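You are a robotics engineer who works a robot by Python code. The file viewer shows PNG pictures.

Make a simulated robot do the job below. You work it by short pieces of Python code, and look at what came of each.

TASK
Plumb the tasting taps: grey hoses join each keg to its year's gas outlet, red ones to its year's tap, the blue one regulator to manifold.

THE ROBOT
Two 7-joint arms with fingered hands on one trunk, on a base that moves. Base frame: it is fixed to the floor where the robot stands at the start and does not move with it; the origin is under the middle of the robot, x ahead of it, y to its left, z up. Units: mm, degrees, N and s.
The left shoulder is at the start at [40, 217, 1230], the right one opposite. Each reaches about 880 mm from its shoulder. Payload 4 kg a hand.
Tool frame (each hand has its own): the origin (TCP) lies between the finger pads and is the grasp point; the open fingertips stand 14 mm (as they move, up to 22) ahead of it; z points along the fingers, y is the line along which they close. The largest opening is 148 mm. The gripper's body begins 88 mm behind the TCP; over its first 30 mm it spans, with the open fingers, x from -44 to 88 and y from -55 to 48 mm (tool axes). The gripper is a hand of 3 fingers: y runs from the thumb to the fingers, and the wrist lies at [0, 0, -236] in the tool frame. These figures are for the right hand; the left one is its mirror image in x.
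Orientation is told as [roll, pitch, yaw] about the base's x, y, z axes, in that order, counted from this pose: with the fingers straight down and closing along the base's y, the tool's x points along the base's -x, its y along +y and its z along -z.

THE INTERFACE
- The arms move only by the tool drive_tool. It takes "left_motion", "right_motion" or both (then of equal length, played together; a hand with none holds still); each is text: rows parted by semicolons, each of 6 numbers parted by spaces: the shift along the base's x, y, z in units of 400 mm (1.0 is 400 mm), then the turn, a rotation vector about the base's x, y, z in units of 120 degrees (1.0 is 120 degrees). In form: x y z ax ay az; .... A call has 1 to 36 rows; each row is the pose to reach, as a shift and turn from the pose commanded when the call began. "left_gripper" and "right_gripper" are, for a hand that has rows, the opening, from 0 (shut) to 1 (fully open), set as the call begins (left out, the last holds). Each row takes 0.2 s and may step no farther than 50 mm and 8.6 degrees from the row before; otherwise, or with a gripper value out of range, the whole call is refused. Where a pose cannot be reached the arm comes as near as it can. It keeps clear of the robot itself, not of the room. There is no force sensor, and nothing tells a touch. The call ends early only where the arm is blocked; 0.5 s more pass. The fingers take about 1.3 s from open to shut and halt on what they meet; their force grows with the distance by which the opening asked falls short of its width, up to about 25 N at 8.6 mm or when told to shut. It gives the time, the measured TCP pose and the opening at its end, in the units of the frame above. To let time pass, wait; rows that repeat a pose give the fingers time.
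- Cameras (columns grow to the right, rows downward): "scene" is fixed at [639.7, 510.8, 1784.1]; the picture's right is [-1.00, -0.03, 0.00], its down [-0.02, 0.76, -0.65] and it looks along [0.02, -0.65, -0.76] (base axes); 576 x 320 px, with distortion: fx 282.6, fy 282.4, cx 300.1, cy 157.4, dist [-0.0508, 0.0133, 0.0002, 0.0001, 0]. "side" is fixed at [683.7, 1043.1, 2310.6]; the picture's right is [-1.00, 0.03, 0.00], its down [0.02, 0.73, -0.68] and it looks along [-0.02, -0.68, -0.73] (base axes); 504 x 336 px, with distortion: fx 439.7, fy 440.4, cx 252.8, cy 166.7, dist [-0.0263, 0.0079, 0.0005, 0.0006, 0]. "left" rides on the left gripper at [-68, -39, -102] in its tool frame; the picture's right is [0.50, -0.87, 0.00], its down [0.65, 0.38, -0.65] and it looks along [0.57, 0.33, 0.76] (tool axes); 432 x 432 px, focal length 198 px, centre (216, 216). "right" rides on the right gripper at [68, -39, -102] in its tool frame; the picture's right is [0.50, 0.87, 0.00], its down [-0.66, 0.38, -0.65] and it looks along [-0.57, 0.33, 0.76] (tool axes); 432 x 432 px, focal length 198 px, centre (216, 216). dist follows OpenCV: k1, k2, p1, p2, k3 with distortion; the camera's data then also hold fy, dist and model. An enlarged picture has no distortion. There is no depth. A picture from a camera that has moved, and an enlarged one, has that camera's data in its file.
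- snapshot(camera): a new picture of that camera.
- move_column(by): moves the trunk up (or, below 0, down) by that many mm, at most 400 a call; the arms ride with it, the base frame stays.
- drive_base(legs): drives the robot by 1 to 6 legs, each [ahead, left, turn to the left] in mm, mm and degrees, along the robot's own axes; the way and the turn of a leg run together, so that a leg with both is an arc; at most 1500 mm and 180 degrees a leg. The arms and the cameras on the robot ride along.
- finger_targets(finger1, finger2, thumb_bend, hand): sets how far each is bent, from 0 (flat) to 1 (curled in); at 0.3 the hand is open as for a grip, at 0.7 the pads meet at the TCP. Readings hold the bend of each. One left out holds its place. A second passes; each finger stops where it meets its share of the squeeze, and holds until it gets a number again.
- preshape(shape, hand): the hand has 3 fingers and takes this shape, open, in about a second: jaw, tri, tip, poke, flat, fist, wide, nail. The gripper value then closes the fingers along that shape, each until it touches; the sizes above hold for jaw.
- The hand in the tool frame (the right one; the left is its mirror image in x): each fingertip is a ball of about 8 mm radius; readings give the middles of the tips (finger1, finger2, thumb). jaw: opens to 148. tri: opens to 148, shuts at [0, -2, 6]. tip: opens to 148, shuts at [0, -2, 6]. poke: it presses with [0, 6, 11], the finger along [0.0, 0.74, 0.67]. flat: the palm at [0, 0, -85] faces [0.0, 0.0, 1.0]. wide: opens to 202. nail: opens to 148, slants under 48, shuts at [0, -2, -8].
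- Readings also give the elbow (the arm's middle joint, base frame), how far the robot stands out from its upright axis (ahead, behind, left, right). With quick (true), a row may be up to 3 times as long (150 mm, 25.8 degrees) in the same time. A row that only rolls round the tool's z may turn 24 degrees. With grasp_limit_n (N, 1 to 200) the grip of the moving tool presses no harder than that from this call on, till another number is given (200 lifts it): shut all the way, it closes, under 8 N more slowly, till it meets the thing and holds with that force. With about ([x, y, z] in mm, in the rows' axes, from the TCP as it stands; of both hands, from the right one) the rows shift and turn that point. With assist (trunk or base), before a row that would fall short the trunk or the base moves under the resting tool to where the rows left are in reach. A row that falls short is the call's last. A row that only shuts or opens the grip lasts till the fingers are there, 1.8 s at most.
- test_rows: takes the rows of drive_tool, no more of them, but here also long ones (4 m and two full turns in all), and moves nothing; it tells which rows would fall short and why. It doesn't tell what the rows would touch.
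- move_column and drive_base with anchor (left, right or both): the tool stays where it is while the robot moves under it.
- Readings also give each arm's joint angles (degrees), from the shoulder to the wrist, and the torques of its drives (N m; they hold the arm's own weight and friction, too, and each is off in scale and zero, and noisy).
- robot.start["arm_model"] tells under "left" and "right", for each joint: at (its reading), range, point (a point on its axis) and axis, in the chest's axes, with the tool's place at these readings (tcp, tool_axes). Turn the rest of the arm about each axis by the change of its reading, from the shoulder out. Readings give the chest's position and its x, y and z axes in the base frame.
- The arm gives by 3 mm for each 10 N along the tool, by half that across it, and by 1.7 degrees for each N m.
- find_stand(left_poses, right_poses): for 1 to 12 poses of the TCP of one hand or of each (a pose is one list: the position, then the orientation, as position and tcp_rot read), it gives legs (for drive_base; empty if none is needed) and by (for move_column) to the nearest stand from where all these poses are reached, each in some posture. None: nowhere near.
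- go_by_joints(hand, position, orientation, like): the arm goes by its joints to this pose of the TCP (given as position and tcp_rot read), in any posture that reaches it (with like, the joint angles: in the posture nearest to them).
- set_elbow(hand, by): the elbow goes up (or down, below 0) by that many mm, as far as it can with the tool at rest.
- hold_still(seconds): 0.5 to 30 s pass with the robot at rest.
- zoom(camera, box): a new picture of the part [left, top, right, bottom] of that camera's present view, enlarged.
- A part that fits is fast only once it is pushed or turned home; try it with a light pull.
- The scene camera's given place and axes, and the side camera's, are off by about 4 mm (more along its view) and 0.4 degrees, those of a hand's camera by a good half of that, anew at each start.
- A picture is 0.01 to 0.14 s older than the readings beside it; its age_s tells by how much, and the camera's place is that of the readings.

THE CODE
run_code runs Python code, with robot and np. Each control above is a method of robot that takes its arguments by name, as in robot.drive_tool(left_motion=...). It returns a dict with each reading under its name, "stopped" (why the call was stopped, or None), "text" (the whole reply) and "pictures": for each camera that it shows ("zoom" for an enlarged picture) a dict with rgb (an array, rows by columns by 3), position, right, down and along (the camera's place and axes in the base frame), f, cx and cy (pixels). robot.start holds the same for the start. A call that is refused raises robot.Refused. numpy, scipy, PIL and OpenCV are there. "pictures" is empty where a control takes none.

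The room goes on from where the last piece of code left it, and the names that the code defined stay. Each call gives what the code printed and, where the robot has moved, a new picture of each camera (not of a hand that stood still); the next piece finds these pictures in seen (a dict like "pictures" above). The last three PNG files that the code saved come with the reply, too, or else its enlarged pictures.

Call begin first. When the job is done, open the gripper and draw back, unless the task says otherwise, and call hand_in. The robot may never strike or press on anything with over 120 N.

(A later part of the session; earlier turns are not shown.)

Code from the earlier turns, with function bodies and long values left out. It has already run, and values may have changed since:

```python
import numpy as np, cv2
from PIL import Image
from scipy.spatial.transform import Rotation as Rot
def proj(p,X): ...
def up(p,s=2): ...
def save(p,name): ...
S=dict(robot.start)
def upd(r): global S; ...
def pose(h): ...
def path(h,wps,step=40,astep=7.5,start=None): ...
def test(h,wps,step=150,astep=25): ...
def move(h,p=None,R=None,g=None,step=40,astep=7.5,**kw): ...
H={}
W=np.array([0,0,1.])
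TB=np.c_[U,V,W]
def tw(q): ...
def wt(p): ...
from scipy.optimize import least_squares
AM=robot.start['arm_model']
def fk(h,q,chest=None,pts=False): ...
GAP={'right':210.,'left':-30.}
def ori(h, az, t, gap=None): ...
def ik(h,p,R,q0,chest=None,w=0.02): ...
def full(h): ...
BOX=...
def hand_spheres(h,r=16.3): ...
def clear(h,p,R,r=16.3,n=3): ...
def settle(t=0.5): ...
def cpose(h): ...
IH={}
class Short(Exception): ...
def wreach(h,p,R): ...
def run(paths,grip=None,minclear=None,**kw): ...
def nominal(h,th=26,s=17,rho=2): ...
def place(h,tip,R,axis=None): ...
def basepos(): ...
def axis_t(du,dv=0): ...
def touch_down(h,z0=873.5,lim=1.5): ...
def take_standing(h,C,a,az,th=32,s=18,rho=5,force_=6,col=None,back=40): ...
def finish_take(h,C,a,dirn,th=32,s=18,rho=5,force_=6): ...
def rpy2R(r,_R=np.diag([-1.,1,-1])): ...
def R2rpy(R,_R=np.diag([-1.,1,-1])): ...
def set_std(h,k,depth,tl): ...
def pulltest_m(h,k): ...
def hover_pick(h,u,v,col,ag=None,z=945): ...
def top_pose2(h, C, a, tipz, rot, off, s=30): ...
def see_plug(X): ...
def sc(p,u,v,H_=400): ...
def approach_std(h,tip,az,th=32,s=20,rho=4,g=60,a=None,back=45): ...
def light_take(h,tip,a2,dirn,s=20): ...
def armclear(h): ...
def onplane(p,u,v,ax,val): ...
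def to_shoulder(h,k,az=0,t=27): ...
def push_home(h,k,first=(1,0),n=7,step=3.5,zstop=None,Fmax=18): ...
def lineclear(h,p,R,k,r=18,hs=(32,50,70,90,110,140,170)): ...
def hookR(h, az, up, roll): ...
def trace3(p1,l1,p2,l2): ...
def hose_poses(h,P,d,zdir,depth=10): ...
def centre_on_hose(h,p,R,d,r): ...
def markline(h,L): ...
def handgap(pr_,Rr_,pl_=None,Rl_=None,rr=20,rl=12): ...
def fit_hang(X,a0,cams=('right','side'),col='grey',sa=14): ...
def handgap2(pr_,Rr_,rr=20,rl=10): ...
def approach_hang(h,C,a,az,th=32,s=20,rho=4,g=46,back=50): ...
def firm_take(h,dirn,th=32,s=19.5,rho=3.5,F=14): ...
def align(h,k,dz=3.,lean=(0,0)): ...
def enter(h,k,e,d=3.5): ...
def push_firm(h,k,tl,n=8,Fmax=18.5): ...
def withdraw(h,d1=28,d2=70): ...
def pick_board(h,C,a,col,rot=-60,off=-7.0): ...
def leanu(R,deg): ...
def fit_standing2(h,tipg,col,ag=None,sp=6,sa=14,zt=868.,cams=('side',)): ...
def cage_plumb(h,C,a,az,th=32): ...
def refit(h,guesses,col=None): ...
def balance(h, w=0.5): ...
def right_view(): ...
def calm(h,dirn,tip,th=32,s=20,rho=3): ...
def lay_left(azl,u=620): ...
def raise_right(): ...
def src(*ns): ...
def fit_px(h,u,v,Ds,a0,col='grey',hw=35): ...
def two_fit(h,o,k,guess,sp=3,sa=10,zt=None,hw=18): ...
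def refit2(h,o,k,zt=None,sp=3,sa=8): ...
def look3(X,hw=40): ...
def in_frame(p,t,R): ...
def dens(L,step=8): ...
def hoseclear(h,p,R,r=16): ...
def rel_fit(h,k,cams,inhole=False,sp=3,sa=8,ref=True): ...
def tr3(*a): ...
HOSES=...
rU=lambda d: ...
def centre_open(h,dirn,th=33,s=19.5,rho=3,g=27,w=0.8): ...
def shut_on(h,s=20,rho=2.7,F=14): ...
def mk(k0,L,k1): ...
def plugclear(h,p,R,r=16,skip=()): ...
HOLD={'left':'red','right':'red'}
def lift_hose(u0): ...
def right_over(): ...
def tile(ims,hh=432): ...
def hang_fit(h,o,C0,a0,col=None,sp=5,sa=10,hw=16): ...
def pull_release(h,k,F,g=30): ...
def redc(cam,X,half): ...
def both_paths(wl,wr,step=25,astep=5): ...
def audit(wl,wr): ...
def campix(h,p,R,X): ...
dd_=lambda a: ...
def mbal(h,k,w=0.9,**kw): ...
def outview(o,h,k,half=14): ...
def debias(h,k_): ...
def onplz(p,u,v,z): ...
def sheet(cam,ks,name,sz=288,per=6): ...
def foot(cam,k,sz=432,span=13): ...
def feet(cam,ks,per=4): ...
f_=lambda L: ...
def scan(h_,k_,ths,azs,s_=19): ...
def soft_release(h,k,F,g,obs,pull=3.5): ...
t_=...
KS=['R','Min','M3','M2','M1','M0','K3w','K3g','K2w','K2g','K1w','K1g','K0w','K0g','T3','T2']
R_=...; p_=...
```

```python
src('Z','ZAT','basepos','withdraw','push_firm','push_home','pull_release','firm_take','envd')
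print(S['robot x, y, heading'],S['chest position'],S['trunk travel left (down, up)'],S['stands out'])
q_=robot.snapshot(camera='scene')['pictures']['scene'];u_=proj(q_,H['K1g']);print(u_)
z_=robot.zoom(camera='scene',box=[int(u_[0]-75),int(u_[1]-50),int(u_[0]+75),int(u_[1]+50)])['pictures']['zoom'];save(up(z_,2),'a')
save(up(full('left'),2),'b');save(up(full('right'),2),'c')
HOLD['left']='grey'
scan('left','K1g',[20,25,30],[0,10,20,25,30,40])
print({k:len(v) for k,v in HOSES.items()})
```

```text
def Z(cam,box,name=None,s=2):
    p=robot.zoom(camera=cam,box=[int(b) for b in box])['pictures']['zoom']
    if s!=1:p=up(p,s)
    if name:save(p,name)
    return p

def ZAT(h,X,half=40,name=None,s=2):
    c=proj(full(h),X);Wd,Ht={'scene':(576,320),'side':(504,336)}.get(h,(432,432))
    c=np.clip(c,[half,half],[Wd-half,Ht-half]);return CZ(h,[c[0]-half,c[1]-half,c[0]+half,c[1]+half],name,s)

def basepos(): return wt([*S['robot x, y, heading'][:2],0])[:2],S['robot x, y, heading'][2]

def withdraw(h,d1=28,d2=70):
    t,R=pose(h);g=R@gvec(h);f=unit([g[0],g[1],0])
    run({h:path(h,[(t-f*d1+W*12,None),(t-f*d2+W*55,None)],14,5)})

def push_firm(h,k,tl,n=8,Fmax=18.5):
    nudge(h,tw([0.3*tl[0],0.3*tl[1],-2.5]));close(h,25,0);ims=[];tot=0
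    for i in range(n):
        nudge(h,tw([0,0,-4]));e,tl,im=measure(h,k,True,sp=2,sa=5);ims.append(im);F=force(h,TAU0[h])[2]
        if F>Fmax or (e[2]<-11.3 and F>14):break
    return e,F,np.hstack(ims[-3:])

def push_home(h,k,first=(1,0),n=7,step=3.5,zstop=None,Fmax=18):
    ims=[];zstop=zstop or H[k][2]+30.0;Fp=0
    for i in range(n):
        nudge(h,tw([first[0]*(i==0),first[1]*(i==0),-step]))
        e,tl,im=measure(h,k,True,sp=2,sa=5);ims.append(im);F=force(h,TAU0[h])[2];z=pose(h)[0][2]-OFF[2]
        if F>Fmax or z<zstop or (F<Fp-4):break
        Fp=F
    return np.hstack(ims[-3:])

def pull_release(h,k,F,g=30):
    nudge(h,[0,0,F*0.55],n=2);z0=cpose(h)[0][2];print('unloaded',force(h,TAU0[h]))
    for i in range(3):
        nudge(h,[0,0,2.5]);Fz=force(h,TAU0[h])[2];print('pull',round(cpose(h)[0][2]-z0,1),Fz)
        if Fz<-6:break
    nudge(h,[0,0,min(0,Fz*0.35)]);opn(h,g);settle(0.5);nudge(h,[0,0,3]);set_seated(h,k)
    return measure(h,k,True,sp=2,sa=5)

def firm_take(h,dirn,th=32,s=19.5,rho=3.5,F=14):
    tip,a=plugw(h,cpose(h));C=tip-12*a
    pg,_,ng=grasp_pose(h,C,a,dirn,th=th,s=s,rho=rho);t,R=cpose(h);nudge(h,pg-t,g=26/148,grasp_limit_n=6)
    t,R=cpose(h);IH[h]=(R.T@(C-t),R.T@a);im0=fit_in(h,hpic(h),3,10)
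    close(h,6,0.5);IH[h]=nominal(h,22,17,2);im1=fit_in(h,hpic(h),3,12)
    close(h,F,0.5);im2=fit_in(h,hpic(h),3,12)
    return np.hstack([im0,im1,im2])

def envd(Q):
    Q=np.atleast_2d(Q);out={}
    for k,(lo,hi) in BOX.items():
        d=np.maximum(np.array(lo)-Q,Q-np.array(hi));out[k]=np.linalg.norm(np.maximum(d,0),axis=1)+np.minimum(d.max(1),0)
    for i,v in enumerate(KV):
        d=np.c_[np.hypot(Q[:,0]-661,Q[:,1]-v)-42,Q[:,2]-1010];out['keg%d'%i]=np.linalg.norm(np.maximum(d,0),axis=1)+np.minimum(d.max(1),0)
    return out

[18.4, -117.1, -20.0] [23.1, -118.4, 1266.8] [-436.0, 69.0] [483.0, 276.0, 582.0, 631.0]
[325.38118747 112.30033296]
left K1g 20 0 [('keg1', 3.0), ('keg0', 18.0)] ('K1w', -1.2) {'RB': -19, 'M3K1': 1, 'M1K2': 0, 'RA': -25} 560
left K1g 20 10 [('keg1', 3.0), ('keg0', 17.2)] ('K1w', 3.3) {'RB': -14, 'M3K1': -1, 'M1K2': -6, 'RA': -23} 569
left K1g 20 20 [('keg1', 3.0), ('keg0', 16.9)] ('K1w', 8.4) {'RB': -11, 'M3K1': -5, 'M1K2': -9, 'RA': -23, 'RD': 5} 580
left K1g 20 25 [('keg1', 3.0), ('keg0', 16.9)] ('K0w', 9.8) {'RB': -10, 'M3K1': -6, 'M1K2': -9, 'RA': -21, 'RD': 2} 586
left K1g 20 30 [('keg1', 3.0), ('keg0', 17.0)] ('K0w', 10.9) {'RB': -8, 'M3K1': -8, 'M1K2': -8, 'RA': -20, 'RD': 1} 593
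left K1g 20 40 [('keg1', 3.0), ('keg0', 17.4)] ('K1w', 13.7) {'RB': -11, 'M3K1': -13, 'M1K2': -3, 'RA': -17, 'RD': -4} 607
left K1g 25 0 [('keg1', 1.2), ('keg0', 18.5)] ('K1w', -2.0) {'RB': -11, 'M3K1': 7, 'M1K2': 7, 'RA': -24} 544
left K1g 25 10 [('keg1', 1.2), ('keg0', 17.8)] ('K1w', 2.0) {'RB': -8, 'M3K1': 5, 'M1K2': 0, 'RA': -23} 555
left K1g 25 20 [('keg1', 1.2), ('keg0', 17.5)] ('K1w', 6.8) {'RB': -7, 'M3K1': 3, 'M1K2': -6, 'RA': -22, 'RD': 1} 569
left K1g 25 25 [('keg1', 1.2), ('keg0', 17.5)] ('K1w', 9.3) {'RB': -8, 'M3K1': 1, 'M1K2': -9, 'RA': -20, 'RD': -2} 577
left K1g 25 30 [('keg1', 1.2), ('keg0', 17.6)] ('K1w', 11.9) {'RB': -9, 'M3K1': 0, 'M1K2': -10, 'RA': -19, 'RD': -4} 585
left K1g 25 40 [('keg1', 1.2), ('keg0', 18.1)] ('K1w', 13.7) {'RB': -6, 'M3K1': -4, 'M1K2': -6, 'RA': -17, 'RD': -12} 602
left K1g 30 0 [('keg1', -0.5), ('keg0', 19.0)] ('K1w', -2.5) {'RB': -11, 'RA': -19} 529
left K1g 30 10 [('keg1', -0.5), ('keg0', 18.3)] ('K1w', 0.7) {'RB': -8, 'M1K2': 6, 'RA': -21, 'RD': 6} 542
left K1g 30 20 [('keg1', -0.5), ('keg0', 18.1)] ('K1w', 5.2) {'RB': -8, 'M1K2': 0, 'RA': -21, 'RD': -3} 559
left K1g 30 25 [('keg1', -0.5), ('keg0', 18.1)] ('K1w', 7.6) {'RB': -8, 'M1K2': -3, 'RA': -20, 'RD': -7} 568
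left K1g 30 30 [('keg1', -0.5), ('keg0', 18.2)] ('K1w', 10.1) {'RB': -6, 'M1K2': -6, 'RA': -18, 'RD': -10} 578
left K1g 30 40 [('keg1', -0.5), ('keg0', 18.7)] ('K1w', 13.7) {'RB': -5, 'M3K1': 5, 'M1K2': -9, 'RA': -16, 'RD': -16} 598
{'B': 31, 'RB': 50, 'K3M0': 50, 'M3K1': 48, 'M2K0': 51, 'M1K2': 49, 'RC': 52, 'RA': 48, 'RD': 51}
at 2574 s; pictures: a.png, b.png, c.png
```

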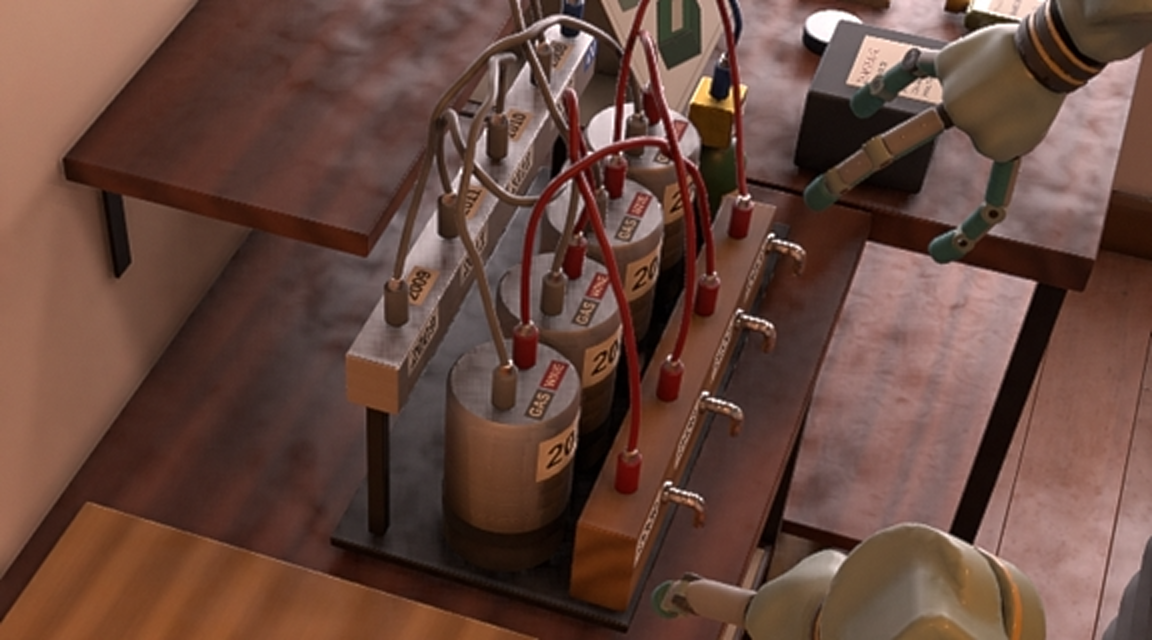

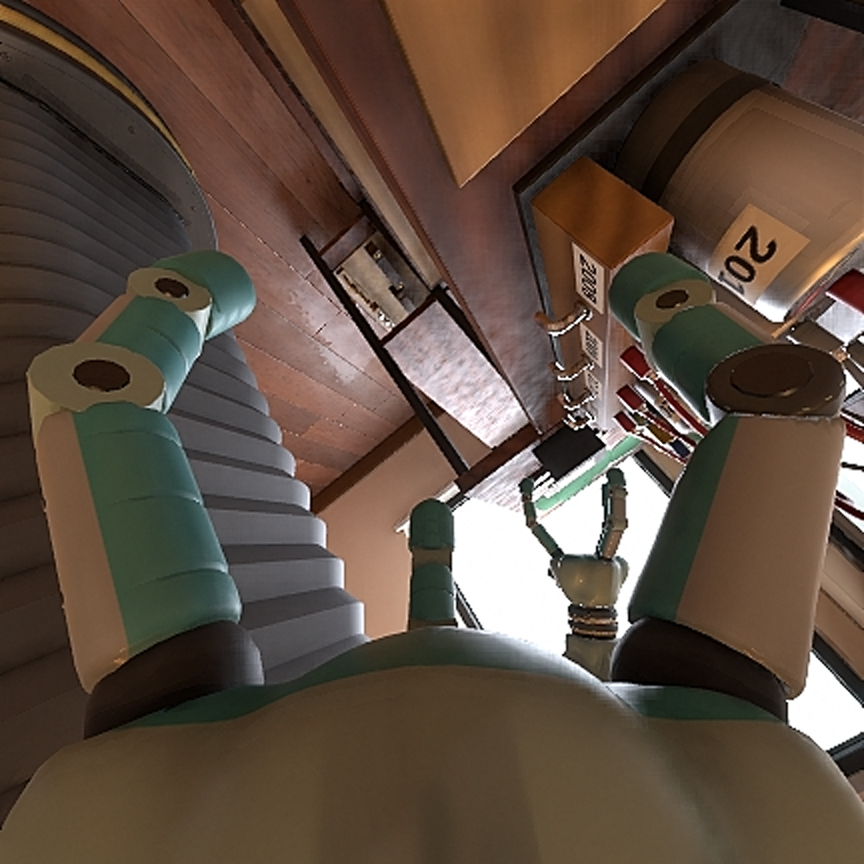

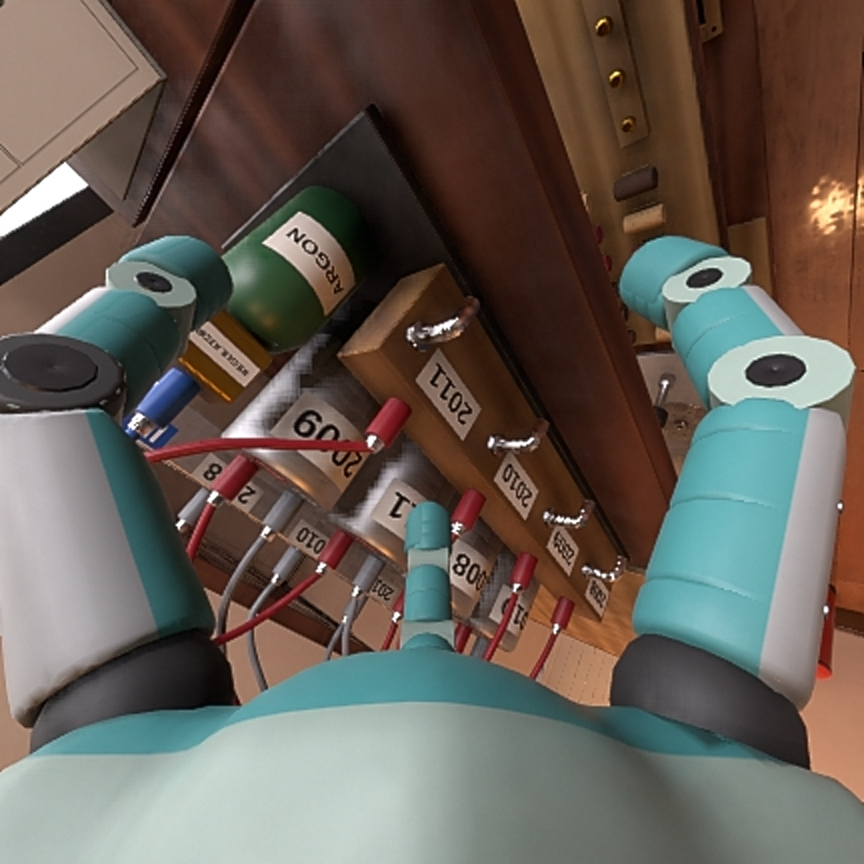

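```python
def plan_plot(h_,poses_,name,r_=24):
    sc_=2.0;imA=np.full((700,700,3),255,np.uint8);imB=imA.copy();imC=imA.copy()
    fa=lambda q:(int((-q[1]-(-20))*sc_),int((800-q[0])*sc_));fb=lambda q:(int((q[0]-450)*sc_),int((1270-q[2])*sc_));fc=lambda q:(int((-q[1]-(-20))*sc_),int((1270-q[2])*sc_))
    for (p_,R_),col in zip(poses_,[(0,160,160),(0,200,0),(200,200,0)]):
        sp=hand_spheres(h_,r_);Q=(sp[:,:3]@R_.T+p_)@TB
        for q,rr in zip(Q,sp[:,3]):
            for im,f1 in((imA,fa),(imB,fb),(imC,fc)):cv2.circle(im,f1(q),int(rr*sc_),col,1)
    for k,L in HOSES.items():
        Lt=L@TB;col={'RA':(255,0,0),'RB':(255,0,255),'RC':(160,0,0),'RD':(255,128,0),'B':(0,0,255)}.get(k,(110,110,110))
        for im,f1 in((imA,fa),(imB,fb),(imC,fc)):cv2.polylines(im,[np.array([f1(q) for q in Lt])],False,col,3)
    for k,X in H.items():
        for im,f1 in((imA,fa),(imB,fb),(imC,fc)):cv2.circle(im,f1(wt(X)),5,(0,0,0),-1);cv2.putText(im,k,f1(wt(X)),cv2.FONT_HERSHEY_SIMPLEX,0.5,(0,0,0),1)
    save(np.hstack([imA,imB,imC]),name)
IH['left']=nominal('left',25,19.5,1.5)
pK_,RK_=place('left',H['K1g']+W*1.7-W*12,ori('left',25,25),axis_t(0))
plan_plot('left',[(pK_,RK_)],'a')
for k in ('RA','RB','RD','M3K1','M1K2'):print(k,(HOSES[k]@TB)[::5].round().tolist())
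print(wt(pK_),BOX)
```

```text
RA [[580.0, -291.0, 945.0], [580.0, -290.0, 992.0], [583.0, -280.0, 1038.0], [590.0, -255.0, 1075.0], [600.0, -225.0, 1100.0], [612.0, -190.0, 1125.0], [630.0, -152.0, 1140.0], [655.0, -122.0, 1115.0], [660.0, -122.0, 1072.0], [661.0, -123.0, 1029.0]]
RB [[661.0, -217.0, 1010.0], [661.0, -217.0, 1056.0], [664.0, -212.0, 1098.0], [665.0, -202.0, 1141.0], [653.0, -173.0, 1165.0], [638.0, -145.0, 1136.0], [613.0, -132.0, 1108.0], [594.0, -118.0, 1068.0], [585.0, -108.0, 1027.0], [580.0, -103.0, 983.0]]
RD [[661.0, -405.0, 1010.0], [660.0, -404.0, 1056.0], [664.0, -378.0, 1091.0], [663.0, -342.0, 1114.0], [651.0, -302.0, 1136.0], [628.0, -267.0, 1127.0], [604.0, -236.0, 1108.0], [586.0, -215.0, 1075.0], [581.0, -203.0, 1033.0], [580.0, -198.0, 991.0], [580.0, -197.0, 945.0]]
M3K1 [[741.0, -385.0, 1035.0], [740.0, -385.0, 1082.0], [734.0, -379.0, 1126.0], [732.0, -353.0, 1157.0], [740.0, -304.0, 1168.0], [714.0, -257.0, 1173.0], [684.0, -224.0, 1151.0], [654.0, -197.0, 1125.0], [652.0, -186.0, 1077.0], [661.0, -177.0, 1029.0]]
M1K2 [[741.0, -197.0, 1035.0], [741.0, -194.0, 1084.0], [738.0, -178.0, 1125.0], [715.0, -153.0, 1158.0], [687.0, -121.0, 1150.0], [663.0, -139.0, 1122.0], [665.0, -184.0, 1113.0], [665.0, -228.0, 1107.0], [662.0, -261.0, 1080.0], [661.0, -271.0, 1038.0]]
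[ 657.39695663 -178.98261218 1036.02124646] {'table': ([498, -550, 825], [974, 530, 860]), 'board': ([524, -23, 856], [930, 470, 866]), 'tap': ([560, -428, 860], [599, -63, 945]), 'taps': ([520, -425, 895], [560, -115, 935]), 'man': ([723, -469, 1003], [759, -61, 1035]), 'reg': ([607, -487, 970], [643, -450, 1002]), 'bottle': ([597, -497, 860], [653, -440, 972]), 'shelf': ([756, -570, 1083], [975, -100, 1096]), 'wall': ([972, -2000, 0], [1100, 2000, 2500]), 'card': ([670, -800, 860], [950, -570, 1130]), 'table2': ([318, -1500, 800], [974, -555, 860]), 'box2': ([450, -760, 860], [600, -600, 960]), 'upshelf': ([755, -700, 1548], [975, 362, 1950]), 'bracket': ([930, 280, 1440], [975, 345, 1550])}
at 2574 s; pictures: none, as the robot has not moved
```

View a.png

```text
The path a.png is not an absolute path, it should start with `/`. Maybe you meant /a.png?
```

```python
import os;print(os.getcwd());plan_plot('left',[(pK_,RK_)],'plan1')
```

```text
/workdir/runs/start0
at 2574 s; pictures: none, as the robot has not moved
```

```python
im_=np.array(Image.open('plan1.png'));print(im_.shape);save(cv2.resize(im_,(1500,500),interpolation=cv2.INTER_AREA),'a')
```

```text
(700, 2100, 3)
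at 2574 s; pictures: a.png
```

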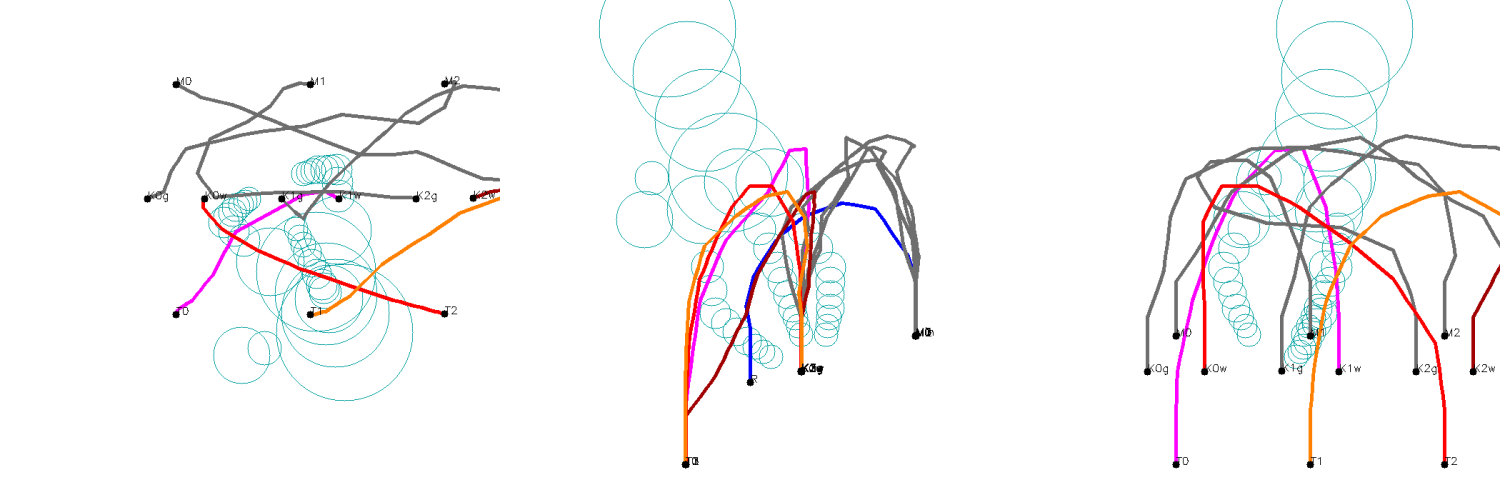

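```python
def trip(th):
    from scipy.optimize import brentq
    c=np.cos(np.radians(th));r=brentq(lambda r:((1.5*r-16/c)*c)**2+0.75*r*r-256,10,19.5);return r,16/c-r
sv_=dict(IH);res_=[]
for h_ in ('left','right'):
  for th_ in (25,32,40,46):
    r_,rho_=trip(th_);s_=11.0+16*np.tan(np.radians(th_))
    IH[h_]=nominal(h_,th_,s_,rho_)
    for az_ in range(-60,61,15):
        p_,R_=place(h_,H['K1g']+W*1.7-W*12,ori(h_,az_,th_),axis_t(0));hc=hoseclear(h_,p_,R_,21)
        pc=plugclear(h_,p_,R_,21,skip=['K1g'])
        if pc[1]>2:print(h_,th_,az_,round(s_,1),clear(h_,p_,R_,r=21,n=1),pc,{k:v for k,v in hc.items() if v<3},round(wreach(h_,p_,R_)))
IH.update(sv_);print(GAP);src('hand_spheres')
```

```text
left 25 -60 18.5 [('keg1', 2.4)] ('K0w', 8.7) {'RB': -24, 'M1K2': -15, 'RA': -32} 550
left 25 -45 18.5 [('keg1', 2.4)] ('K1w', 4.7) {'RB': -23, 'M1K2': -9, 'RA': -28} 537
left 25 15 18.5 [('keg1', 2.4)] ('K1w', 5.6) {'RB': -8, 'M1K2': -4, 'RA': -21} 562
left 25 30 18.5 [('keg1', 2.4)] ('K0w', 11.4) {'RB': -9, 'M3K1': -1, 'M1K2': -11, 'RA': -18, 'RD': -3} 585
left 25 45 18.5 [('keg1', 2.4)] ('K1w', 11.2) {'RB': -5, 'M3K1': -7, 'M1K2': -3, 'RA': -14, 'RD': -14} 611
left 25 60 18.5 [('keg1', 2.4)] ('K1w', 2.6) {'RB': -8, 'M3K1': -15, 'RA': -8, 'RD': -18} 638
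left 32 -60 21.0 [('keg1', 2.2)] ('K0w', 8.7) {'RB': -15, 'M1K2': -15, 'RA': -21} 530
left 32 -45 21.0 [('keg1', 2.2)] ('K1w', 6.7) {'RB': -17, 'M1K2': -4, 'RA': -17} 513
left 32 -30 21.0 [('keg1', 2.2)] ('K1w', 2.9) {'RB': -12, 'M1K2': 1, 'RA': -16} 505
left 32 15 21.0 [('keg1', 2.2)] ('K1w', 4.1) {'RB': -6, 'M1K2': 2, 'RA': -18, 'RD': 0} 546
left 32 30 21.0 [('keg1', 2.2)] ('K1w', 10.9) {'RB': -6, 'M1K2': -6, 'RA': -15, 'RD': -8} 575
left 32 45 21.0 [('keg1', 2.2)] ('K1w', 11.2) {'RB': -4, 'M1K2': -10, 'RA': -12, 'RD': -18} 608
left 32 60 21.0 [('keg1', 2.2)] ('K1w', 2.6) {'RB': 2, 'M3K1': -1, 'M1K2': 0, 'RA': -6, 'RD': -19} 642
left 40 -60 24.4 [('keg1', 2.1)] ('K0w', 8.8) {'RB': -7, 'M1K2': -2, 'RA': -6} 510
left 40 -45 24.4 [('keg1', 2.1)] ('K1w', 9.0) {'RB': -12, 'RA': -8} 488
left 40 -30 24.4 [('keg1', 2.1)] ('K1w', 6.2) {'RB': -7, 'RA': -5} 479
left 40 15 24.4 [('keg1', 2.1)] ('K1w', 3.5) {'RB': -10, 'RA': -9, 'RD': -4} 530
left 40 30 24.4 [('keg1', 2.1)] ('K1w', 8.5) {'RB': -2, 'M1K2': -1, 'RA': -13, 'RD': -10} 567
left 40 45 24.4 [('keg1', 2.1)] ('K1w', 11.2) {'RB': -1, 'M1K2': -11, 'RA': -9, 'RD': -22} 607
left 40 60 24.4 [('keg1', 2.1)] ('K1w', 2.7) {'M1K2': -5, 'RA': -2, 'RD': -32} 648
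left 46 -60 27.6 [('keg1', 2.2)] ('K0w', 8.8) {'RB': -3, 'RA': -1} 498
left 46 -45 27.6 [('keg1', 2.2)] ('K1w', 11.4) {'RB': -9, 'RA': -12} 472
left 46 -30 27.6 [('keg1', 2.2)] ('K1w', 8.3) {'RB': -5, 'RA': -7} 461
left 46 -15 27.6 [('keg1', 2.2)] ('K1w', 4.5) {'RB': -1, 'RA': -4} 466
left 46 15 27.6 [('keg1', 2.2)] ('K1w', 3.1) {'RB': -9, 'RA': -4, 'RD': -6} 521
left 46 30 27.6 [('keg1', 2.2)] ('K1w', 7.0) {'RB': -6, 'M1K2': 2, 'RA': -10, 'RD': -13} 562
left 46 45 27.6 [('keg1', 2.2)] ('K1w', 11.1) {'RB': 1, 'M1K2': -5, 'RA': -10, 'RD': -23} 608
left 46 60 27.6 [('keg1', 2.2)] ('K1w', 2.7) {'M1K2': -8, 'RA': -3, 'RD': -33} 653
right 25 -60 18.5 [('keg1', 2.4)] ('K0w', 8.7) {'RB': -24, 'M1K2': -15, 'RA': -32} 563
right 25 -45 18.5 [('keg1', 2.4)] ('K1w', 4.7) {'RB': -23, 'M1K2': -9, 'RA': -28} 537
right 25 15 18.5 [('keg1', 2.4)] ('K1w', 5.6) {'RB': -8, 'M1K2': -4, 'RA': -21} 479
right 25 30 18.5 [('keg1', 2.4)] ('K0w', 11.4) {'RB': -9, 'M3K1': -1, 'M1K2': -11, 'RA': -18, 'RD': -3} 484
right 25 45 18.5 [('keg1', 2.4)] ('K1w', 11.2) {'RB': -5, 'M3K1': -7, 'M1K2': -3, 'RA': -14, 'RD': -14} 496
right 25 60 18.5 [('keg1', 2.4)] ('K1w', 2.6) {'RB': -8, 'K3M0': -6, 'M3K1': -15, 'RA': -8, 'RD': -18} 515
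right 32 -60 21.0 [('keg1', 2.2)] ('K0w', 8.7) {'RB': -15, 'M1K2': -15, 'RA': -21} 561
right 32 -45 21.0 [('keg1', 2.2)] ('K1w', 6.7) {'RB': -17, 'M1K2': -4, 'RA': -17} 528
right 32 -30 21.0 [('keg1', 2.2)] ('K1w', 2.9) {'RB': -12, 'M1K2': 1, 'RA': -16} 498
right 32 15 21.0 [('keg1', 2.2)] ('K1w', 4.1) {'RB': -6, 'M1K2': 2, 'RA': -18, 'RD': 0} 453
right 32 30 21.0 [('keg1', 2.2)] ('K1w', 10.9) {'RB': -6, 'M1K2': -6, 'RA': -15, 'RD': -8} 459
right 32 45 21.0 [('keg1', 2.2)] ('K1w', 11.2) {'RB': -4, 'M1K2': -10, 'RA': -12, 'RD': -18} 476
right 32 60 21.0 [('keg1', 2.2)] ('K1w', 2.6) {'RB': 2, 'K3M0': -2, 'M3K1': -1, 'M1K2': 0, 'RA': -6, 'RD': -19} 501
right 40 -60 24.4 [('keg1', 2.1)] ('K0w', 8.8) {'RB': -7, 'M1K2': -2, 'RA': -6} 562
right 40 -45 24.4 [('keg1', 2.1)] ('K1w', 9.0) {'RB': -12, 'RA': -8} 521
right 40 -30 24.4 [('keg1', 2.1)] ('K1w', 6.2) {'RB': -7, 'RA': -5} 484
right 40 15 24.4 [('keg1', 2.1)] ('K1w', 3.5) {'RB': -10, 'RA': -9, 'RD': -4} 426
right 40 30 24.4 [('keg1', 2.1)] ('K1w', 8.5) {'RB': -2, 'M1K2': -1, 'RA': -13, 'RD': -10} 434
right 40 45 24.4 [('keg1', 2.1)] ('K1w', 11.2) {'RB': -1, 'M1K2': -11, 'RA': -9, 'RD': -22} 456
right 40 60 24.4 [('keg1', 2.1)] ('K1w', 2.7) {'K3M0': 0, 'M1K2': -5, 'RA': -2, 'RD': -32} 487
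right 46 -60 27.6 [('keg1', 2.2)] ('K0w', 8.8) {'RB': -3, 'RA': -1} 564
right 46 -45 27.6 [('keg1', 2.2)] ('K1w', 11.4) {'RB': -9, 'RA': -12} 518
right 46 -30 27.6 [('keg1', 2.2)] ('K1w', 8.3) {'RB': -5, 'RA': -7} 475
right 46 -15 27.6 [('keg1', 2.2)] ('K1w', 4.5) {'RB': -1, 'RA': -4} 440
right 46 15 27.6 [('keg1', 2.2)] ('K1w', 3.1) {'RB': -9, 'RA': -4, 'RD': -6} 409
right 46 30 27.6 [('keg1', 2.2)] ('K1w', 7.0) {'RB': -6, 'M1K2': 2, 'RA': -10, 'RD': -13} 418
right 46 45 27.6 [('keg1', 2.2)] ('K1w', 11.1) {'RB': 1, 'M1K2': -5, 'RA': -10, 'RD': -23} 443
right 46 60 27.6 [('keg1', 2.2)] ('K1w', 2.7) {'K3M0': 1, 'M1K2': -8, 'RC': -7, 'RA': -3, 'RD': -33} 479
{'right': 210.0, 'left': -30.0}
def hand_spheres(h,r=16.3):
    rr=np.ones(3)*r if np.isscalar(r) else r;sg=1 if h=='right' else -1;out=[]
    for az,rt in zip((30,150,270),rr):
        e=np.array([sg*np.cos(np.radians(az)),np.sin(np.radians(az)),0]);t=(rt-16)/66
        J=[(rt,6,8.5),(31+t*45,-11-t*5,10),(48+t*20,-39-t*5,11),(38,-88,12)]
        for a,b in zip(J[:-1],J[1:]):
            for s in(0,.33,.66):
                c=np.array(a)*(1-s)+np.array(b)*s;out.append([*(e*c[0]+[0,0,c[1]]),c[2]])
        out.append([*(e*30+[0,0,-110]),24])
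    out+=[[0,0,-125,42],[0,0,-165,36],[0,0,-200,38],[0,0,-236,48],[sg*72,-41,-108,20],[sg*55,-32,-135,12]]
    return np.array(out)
at 2574 s; pictures: none, as the robot has not moved
```

```python
thK=42;rK,rhoK=trip(thK);sK=10.5+16*np.tan(np.radians(thK));print(rK,rhoK,sK)
IH['left']=nominal('left',thK,sK,rhoK)
for az_ in (-35,-30,-25,-20,-15):
    p_,R_=place('left',H['K1g']+W*1.7-W*12,ori('left',az_,thK),axis_t(0))
    print(az_,wt(p_).round(1),clear('left',p_,R_,r=22,n=2),plugclear('left',p_,R_,22,skip=['K1g']),{k:v for k,v in hoseclear('left',p_,R_,22).items() if v<5},campix('left',p_,R_,H['K1g']))
pK_,RK_=place('left',H['K1g']+W*1.7-W*12,ori('left',-25,thK),axis_t(0))
plan_plot('left',[(pK_,RK_),(pK_+tw([-75,22,8]),RK_)],'plan1',22);im_=np.array(Image.open('plan1.png'));save(cv2.resize(im_,(1680,560),interpolation=cv2.INTER_AREA),'a')
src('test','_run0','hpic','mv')
```

```text
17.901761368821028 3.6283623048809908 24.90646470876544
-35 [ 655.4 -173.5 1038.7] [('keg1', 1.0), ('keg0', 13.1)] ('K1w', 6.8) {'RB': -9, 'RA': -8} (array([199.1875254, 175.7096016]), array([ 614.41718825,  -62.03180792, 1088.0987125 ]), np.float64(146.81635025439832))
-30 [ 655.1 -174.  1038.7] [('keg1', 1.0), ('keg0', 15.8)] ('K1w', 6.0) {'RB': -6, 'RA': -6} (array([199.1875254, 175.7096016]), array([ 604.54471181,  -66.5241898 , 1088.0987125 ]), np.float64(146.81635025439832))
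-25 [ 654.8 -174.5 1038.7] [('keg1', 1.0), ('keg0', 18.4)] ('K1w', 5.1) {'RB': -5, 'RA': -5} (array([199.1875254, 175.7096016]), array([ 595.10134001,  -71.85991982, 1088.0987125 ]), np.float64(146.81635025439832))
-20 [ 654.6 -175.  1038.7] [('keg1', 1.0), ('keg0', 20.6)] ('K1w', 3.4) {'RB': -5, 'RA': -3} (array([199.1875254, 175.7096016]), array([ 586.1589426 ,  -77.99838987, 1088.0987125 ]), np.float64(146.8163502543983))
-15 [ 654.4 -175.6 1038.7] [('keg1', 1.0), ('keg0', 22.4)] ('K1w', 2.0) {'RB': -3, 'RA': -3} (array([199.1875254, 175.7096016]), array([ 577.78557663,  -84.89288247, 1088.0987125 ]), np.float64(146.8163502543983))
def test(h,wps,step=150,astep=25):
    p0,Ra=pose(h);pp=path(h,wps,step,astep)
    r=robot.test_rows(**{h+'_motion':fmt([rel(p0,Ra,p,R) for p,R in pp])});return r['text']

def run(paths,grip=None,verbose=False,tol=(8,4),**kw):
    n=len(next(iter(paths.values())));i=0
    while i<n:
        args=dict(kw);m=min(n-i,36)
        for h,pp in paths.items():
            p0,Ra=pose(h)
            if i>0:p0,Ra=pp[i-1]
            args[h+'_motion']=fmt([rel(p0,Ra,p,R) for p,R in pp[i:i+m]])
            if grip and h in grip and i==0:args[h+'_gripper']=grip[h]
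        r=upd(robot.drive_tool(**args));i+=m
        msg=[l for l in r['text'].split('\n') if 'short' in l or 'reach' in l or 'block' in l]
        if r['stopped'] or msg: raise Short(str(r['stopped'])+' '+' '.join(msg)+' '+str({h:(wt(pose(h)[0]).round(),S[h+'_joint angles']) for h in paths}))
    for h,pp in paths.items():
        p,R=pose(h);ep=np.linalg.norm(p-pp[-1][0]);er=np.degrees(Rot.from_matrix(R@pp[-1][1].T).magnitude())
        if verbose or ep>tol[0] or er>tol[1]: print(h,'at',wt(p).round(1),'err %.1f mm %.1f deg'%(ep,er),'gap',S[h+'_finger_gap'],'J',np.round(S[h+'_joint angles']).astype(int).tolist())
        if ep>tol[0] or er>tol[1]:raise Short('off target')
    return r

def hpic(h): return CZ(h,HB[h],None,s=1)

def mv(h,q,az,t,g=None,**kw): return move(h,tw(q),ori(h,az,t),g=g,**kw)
at 2574 s; pictures: a.png
```

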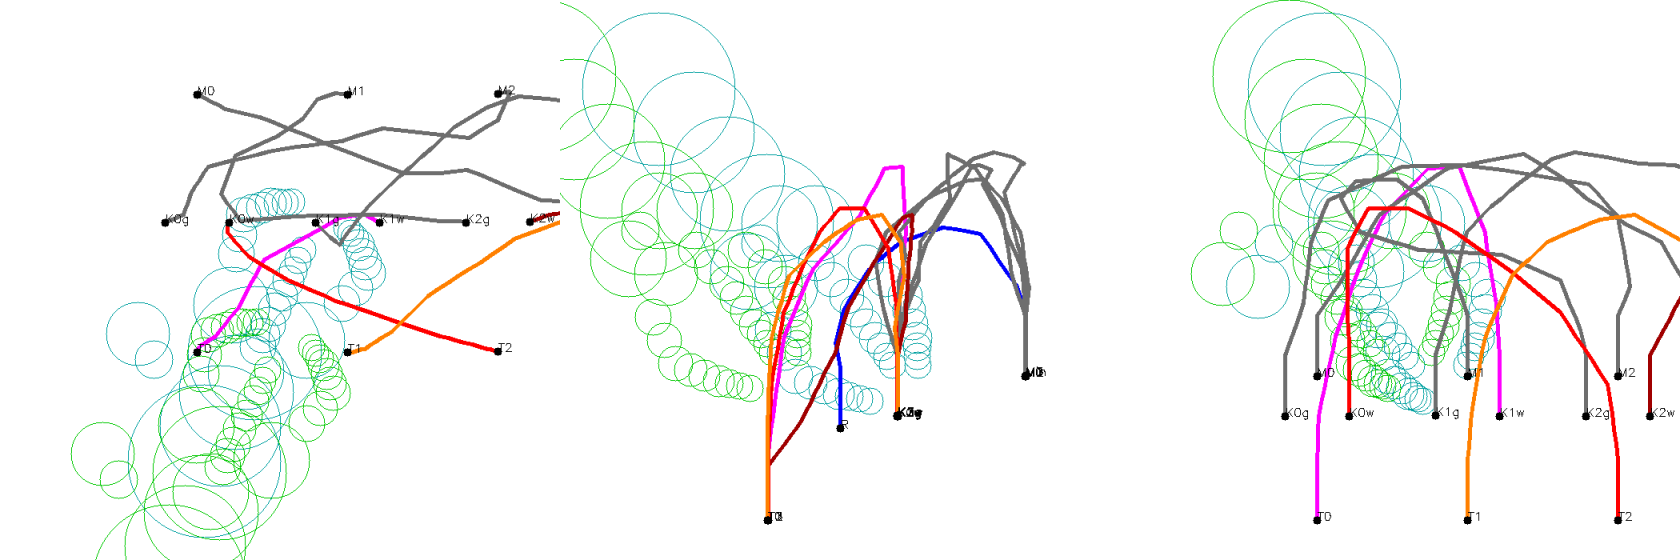

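```python
fK=tw([np.cos(np.radians(-25)),np.sin(np.radians(-25)),0])
WK=[(tw([500,-100,1060]),ori('left',-15,thK)),(tw([520,-163,1052]),ori('left',-6,thK)),(tw([590,-163,1050]),ori('left',-8,thK)),(pK_-28*fK+W*6,RK_),(pK_+W*3,RK_)]
pp_=path('left',WK,15,5)
for p_,R_ in pp_[::2]+[pp_[-1]]:print(wt(p_).round(),clear('left',p_,R_,r=22,n=1),plugclear('left',p_,R_,22,skip=['K1g']),{k:v for k,v in hoseclear('left',p_,R_,22).items() if v<5},round(wreach('left',p_,R_)))
print(test('left',WK))
print(wt(full('right')['position']));save(feet('right',['K1g','K2g','K0g','K1w']),'a')
```

```text
[455.  18. 995.] [('tap', 117.8)] ('T0', 144.2) {} 294
[ 464.   -5. 1008.] [('tap', 106.8)] ('T0', 126.8) {} 281
[ 473.  -29. 1021.] [('tap', 101.1)] ('T0', 110.8) {} 274
[ 482.  -53. 1034.] [('tap', 101.4)] ('T0', 98.9) {} 275
[ 491.  -76. 1047.] [('taps', 102.1)] ('T0', 92.3) {} 286
[ 500. -100. 1060.] [('taps', 103.5)] ('T0', 92.0) {} 305
[ 508. -125. 1057.] [('taps', 96.9)] ('T0', 83.9) {} 331
[ 516. -150. 1054.] [('taps', 92.2)] ('T0', 81.8) {} 359
[ 534. -163. 1052.] [('keg1', 79.4)] ('T1', 70.6) {} 383
[ 562. -163. 1051.] [('keg1', 56.7)] ('T1', 55.8) {} 403
[ 590. -163. 1050.] [('keg1', 39.3)] ('K0w', 46.6) {'RB': -5} 424
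[ 610. -163. 1047.] [('keg1', 28.0)] ('K0w', 27.5) {'RB': -2} 431
[ 629. -163. 1045.] [('keg1', 14.1)] ('K0w', 11.4) {'RB': 2, 'RA': 4} 444
[ 655. -175. 1042.] [('keg1', 4.0)] ('K1w', 5.4) {'RB': -3, 'RA': -5} 472
[ 655. -175. 1042.] [('keg1', 4.0)] ('K1w', 5.4) {'RB': -3, 'RA': -5} 472
left hand would fall short: row 2, 3, 4 (row 2: joint 4, 5 at its end (1 is at the shoulder); short by 77.0 mm and 23.0 degrees; another posture of the arm reaches the last pose; with assist the robot looks for a place from which the rows are in reach)
left fingertips at the last pose, as now bent (base frame): [[523.0, -356.0, 991.0], [535.0, -451.0, 1060.0], [618.0, -368.0, 1060.0]]
[ 397.52966244 -494.7329092  1047.02071907]
at 2574 s; pictures: scene, side, a.png
```

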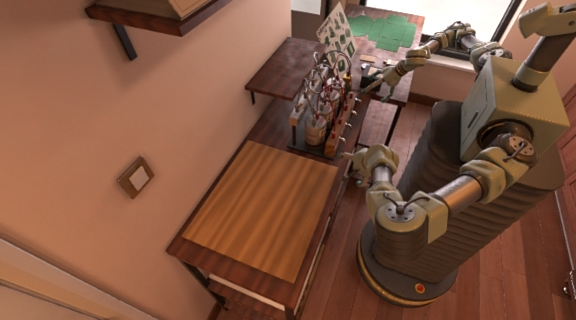

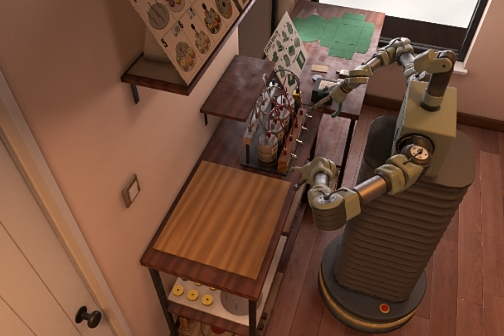

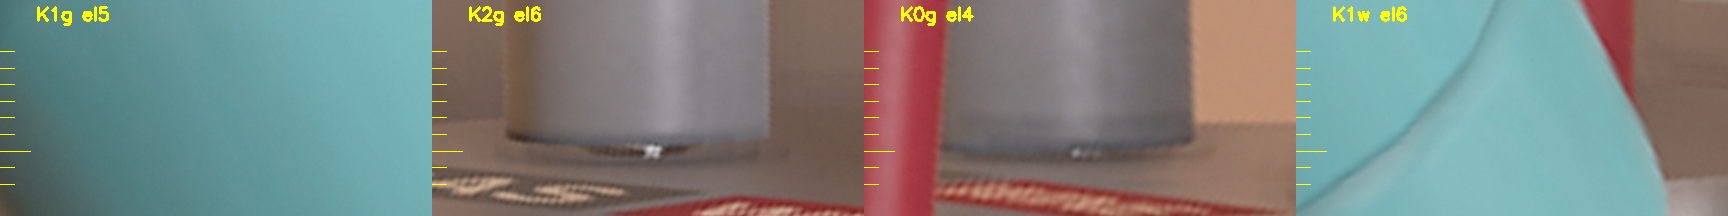

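```python
upd(robot.move_column(by=62));upd(robot.drive_base(legs=[[-40,0,0]]));print(basepos(),S['chest position'])
for h_ in ('left','right'):print(h_,wt(cpose(h_)[0]).round(1),S[h_+'_joint angles'])
WK=[(tw([470,-40,1050]),ori('left',-35,38)),(tw([510,-110,1052]),ori('left',-15,thK)),(tw([530,-163,1052]),ori('left',-6,thK)),(tw([590,-163,1050]),ori('left',-8,thK)),(pK_-28*fK+W*6,RK_),(pK_+W*3,RK_)]
print([round(wreach('left',*w)) for w in WK]);print(test('left',WK))
```

```text
(array([  15.11692525, -102.1249165 ]), -20.3) [-12.8, -105.4, 1326.1]
left [ 413.5   31.  1048.5] [97.7, 57.2, -120.5, 137.4, -135.9, 44.2, 80.0]
right [ 452.3 -432.5 1046.6] [57.2, 75.4, -73.0, 139.2, -163.8, 85.4, 107.3]
[313, 363, 419, 464, 487, 515]
left hand would fall short: row 2, 3, 4, 5 (row 2: joint 5 at its end (1 is at the shoulder); short by 4.0 mm and 1.0 degrees; another posture of the arm reaches the last pose; with assist the robot looks for a place from which the rows are in reach)
left fingertips at the last pose, as now bent (base frame): [[521.0, -356.0, 993.0], [532.0, -451.0, 1061.0], [616.0, -368.0, 1061.0]]
at 2578 s; pictures: scene, right, left, side
```

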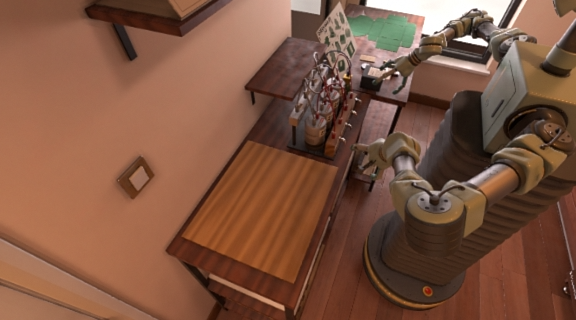

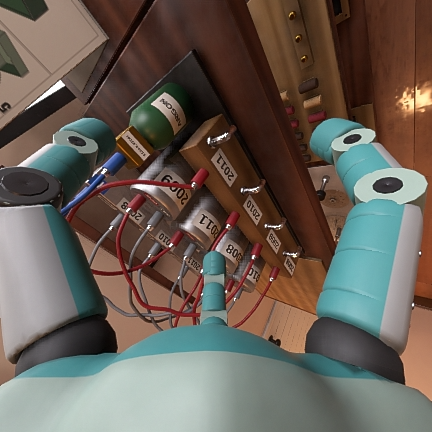

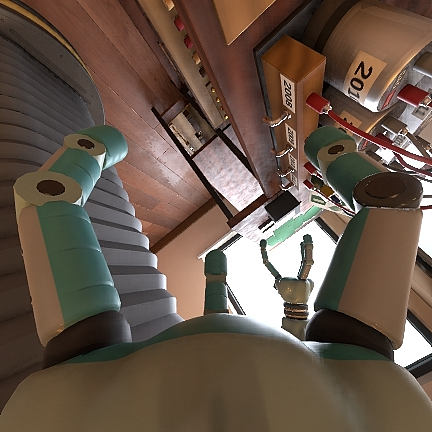

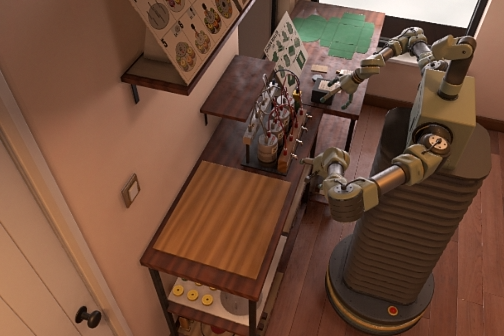

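```python
rg_=np.array(AM['left']['range']);rs_=np.random.RandomState(1);sols_=[]
pp_=path('left',WK[3:],30,6,start=WK[2])
for i in range(60):
    q0_=rs_.uniform(rg_[:,0],rg_[:,1]);q_,e_=ik('left',*WK[2],q0_,w=0.001)
    if e_>0.5:continue
    qs_=[q_];ok=True
    for p_,R_ in pp_:
        q2,e_=ik('left',p_,R_,qs_[-1],w=0.002)
        if e_>0.5:ok=False;break
        qs_.append(q2)
    if ok:
        qs_=np.array(qs_);mg=np.minimum(qs_-rg_[:,0],rg_[:,1]-qs_).min();el=fk('left',qs_[0],pts=True)[2][3]
        sols_.append((mg,qs_[0].round(),qs_[-1].round(),wt(el).round()))
for s_ in sorted(sols_,key=lambda x:-x[0])[:25]:print(round(s_[0]),*s_[1:])
print(wt(S['left_elbow']),S['left_joint angles'])
```

```text
30 [  69.    7.  -86.  111.   72. -125.   12.] [ 72.  11. -83.  86.  60. -78. -43.] [ 402.  130. 1197.]
30 [  69.    7.  -86.  111.   72. -125.   12.] [ 71.  10. -82.  86.  60. -78. -43.] [ 401.  130. 1195.]
30 [  79.    7.  -98.  111.   73. -114.   18.] [ 79.  11. -94.  86.  62. -70. -37.] [ 419.  128. 1255.]
29 [  84.    6. -103.  111.   73. -109.   20.] [ 82.  10. -99.  86.  62. -67. -35.] [ 423.  123. 1283.]
29 [  60.    6.  -76.  111.   69. -133.    6.] [ 66.   9. -74.  86.  58. -83. -47.] [ 379.  121. 1147.]
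27 [  54.    4.  -69.  111.   66. -137.    2.] [ 63.   8. -69.  86.  57. -86. -49.] [ 362.  111. 1119.]
24 [  49.    2.  -64.  111.   63. -140.   -3.] [ 60.   7. -65.  86.  56. -88. -52.] [ 344.   98. 1096.]
24 [  98.    1. -118.  111.   73.  -92.   26.] [  93.    7. -116.   86.   63.  -54.  -26.] [ 424.   93. 1361.]
18 [ 106.   -4. -127.  111.   71.  -81.   30.] [ 100.    2. -129.   86.   62.  -44.  -18.] [ 414.   64. 1407.]
16 [ 107.   -5. -128.  111.   71.  -79.   31.] [ 102.    1. -131.   86.   61.  -42.  -16.] [ 411.   57. 1414.]
10 [ 31. -12. -43. 111. 114. 137.  41.] [ 40. -13. -25.  86. 151. 103.  34.] [ 259.   20. 1034.]
1 [ 22. -22. -32. 111. 109. 127.  31.] [ 38. -19. -17.  86. 145. 103.  26.] [ 207.  -41. 1029.]
1 [  22.  -22.  -32.  111.   19. -127.  -59.] [  41.  -12.  -27.   86.   37. -102.  -80.] [ 207.  -41. 1029.]
1 [  96.    2. -116.  111. -163.   94.  149.] [  91.    8. -112.   86. -147.   57.  122.] [ 425.   97. 1353.]
1 [  96.    2. -116.  111. -163.   94.  149.] [  91.    8. -112.   86. -147.   57.  122.] [ 425.   97. 1353.]
1 [  96.    2. -116.  111. -163.   94.  149.] [  91.    8. -112.   86. -147.   57.  122.] [ 425.   97. 1353.]
1 [ 22. -22. -32. 111. 109. 127.  31.] [ 38. -19. -17.  86. 145. 103.  26.] [ 207.  -41. 1029.]
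1 [ 22. -22. -32. 111. 109. 127.  31.] [ 38. -19. -17.  86. 145. 103.  26.] [ 207.  -41. 1029.]
1 [  96.    2. -116.  111. -163.   94.  149.] [  91.    8. -112.   86. -147.   57.  122.] [ 425.   97. 1353.]
1 [  96.    2. -116.  111. -163.   94.  149.] [  91.    8. -112.   86. -147.   57.  122.] [ 425.   97. 1353.]
1 [ 122.  -21. -146.  111.   63.  -53.   45.] [ 109.   -8. -146.   86.   53.  -29.    0.] [ 357.  -34. 1482.]
1 [ 68.   7. -85. 111. 163. 125. 104.] [ 46.  -4. -40.  86. 163. 100.  50.] [ 400.  129. 1192.]
1 [ 64.   7. -81. 111. 158. 129.  97.] [ 46.  -4. -40.  86. 163. 100.  50.] [ 391.  126. 1170.]
1 [ 122.  -21. -146.  111.   63.  -53.   45.] [ 109.   -8. -146.   86.   53.  -29.    0.] [ 357.  -34. 1482.]
1 [ 68.   7. -85. 111. 163. 125. 104.] [ 46.  -4. -40.  86. 163. 100.  50.] [ 400.  129. 1192.]
[ 278.56946275  407.66205909 1340.4       ] [97.7, 57.2, -120.5, 137.4, -135.9, 44.2, 80.0]
at 2578 s; pictures: none, as the robot has not moved
```

```python
cp_,cR_=np.array(S['chest position']),np.array(S['chest axes']).T
pp_=[WK[2]]+path('left',WK[3:],40,9,start=WK[2])
for du in (-40,0,40):
  for dv in (-120,-60,0,60,120):
    best=None
    for qi in ([100,10,-120,111,-150,80,140],[115,0,-135,111,-140,65,140],[100,40,-120,111,-140,60,110]):
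        ch=(cp_+tw([du,dv,0]),cR_);q_=np.array(qi,float);qs_=[];ok=True
        for p_,R_ in pp_:
            def f1(q):
                a,b=fk('left',q,ch);m=np.minimum(q-rg_[:,0],rg_[:,1]-q);return np.r_[a-p_,Rot.from_matrix(b@R_.T).as_rotvec(degrees=True)*4,np.maximum(30-m,0)*0.02]
            s1=least_squares(f1,np.clip(q_,rg_[:,0]+1,rg_[:,1]-1),bounds=(rg_[:,0]+.5,rg_[:,1]-.5));q_=s1.x;qs_.append(q_)
            if np.linalg.norm(s1.fun[:6])>0.5:ok=False;break
        if ok:
            qs_=np.array(qs_);mg=np.minimum(qs_-rg_[:,0],rg_[:,1]-qs_).min()
            if best is None or mg>best[0]:best=(round(mg),qs_[0].round(),qs_[-1].round())
    print(du,dv,best)
```

```text
-40 -120 (1, array([ 102.,   18., -126.,  117., -163.,   78.,  152.]), array([  94.,   21., -118.,   86., -138.,   43.,  116.]))
-40 -60 (3, array([  99.,   10., -122.,  111., -161.,   82.,  150.]), array([  94.,   13., -118.,   81., -138.,   45.,  119.]))
-40 0 (8, array([  99.,    1., -120.,  104., -156.,   82.,  151.]), array([  93.,    4., -117.,   74., -136.,   47.,  118.]))
-40 60 (12, array([  98.,   -8., -119.,   94., -152.,   82.,  149.]), array([  88.,   -3., -110.,   64., -137.,   52.,  111.]))
-40 120 (6, array([  97.,  -17., -118.,   82., -147.,   80.,  146.]), array([  84.,  -13., -104.,   50., -136.,   55.,  102.]))
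0 -120 None
0 -60 (1, array([ 102.,    8., -125.,  119., -163.,   87.,  158.]), array([  96.,   15., -120.,   92., -147.,   50.,  128.]))
0 0 (3, array([  99.,    0., -120.,  111., -161.,   90.,  154.]), array([  96.,    6., -120.,   86., -144.,   51.,  130.]))
0 60 (8, array([  99.,   -9., -118.,  101., -156.,   89.,  152.]), array([  94.,   -3., -118.,   77., -141.,   53.,  126.]))
0 120 (6, array([  98.,  -17., -117.,   89., -151.,   87.,  150.]), array([  89.,  -11., -113.,   65., -139.,   56.,  118.]))
40 -120 None
40 -60 (1, array([ 108.,    1., -131.,  126., -163.,   87.,  171.]), array([  96.,   16., -120.,  102., -155.,   57.,  134.]))
40 0 (1, array([ 100.,   -2., -120.,  118., -163.,   97.,  158.]), array([  97.,    6., -122.,   96., -151.,   56.,  138.]))
40 60 (5, array([  99.,  -10., -117.,  108., -159.,   96.,  155.]), array([  96.,   -2., -120.,   87., -147.,   57.,  136.]))
40 120 (4, array([  98.,  -19., -116.,   96., -154.,   94.,  153.]), array([  94.,  -11., -118.,   76., -142.,   58.,  130.]))
at 2578 s; pictures: none, as the robot has not moved
```

```python
pA_,RA_=tw([470,190,1130]),ori('left',-30,36)
qa_,e_=ik('left',pA_,RA_,S['left_joint angles'],w=0.005);print(qa_.round(),e_,round(wreach('left',pA_,RA_)))
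for tg,az_,th_ in (([540,190,1130],-6,42),([560,150,1150],-6,42),([560,150,1150],10,42),([600,150,1150],-6,42)):
    pB_,RB_=tw(tg),ori('left',az_,th_)
    qb_,e_=ik('left',pB_,RB_,[80,40,-98,120,73,-114,18],w=0.005);print(tg,qb_.round(),round(e_,1),round(wreach('left',pB_,RB_)))
    for nm,q0_ in (('A',qa_),('now',np.array(S['left_joint angles']))):
        tr_=[fk('left',q0_+(qb_-q0_)*s) for s in np.linspace(0,1,11)]
        print('  ',nm,[wt(p).round().astype(int).tolist() for p,R in tr_[1:-1:2]],min((clear('left',p,R,r=25,n=1)[0] for p,R in tr_),key=lambda x:x[1]),min(min(hoseclear('left',p,R,25).values()) for p,R in tr_))
```

```text
[ 111.   77. -116.  132. -124.   60.   75.] 0.00034469739079495785 325
[540, 190, 1130] [ 85.  67. -88. 130.  72. -80. -33.] 0.0 337
   A [[453, 123, 1151], [456, 42, 1241], [517, 50, 1313], [583, 114, 1288], [578, 173, 1184]] ('board', 234.3) 247
   now [[386, -7, 1082], [402, -56, 1183], [492, -28, 1260], [575, 64, 1250], [576, 158, 1171]] ('tap', 180.6) 190
[560, 150, 1150] [ 86.  59. -86. 127.  77. -87. -27.] 0.0 348
   A [[456, 118, 1156], [464, 29, 1256], [530, 32, 1334], [600, 88, 1309], [597, 137, 1203]] ('keg0', 242.3) 235
   now [[387, -13, 1086], [407, -70, 1196], [502, -47, 1280], [591, 37, 1271], [594, 122, 1190]] ('tap', 180.6) 180
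[560, 150, 1150] [  89.   52.  -89.  128.   81. -106.    0.] 0.0 345
   A [[458, 110, 1160], [470, 15, 1270], [544, 22, 1346], [614, 82, 1306], [599, 134, 1197]] ('upshelf', 242.6) 224
   now [[386, -21, 1090], [409, -84, 1210], [514, -59, 1293], [603, 30, 1270], [597, 119, 1186]] ('tap', 180.6) 173
[600, 150, 1150] [ 86.  56. -85. 119.  77. -84. -34.] 0.0 387
   A [[461, 121, 1155], [480, 34, 1254], [554, 38, 1333], [631, 96, 1311], [635, 142, 1205]] ('keg0', 232.9) 223
   now [[393, -12, 1084], [424, -69, 1190], [528, -46, 1275], [623, 41, 1269], [632, 126, 1191]] ('tap', 180.6) 168
at 2578 s; pictures: none, as the robot has not moved
```

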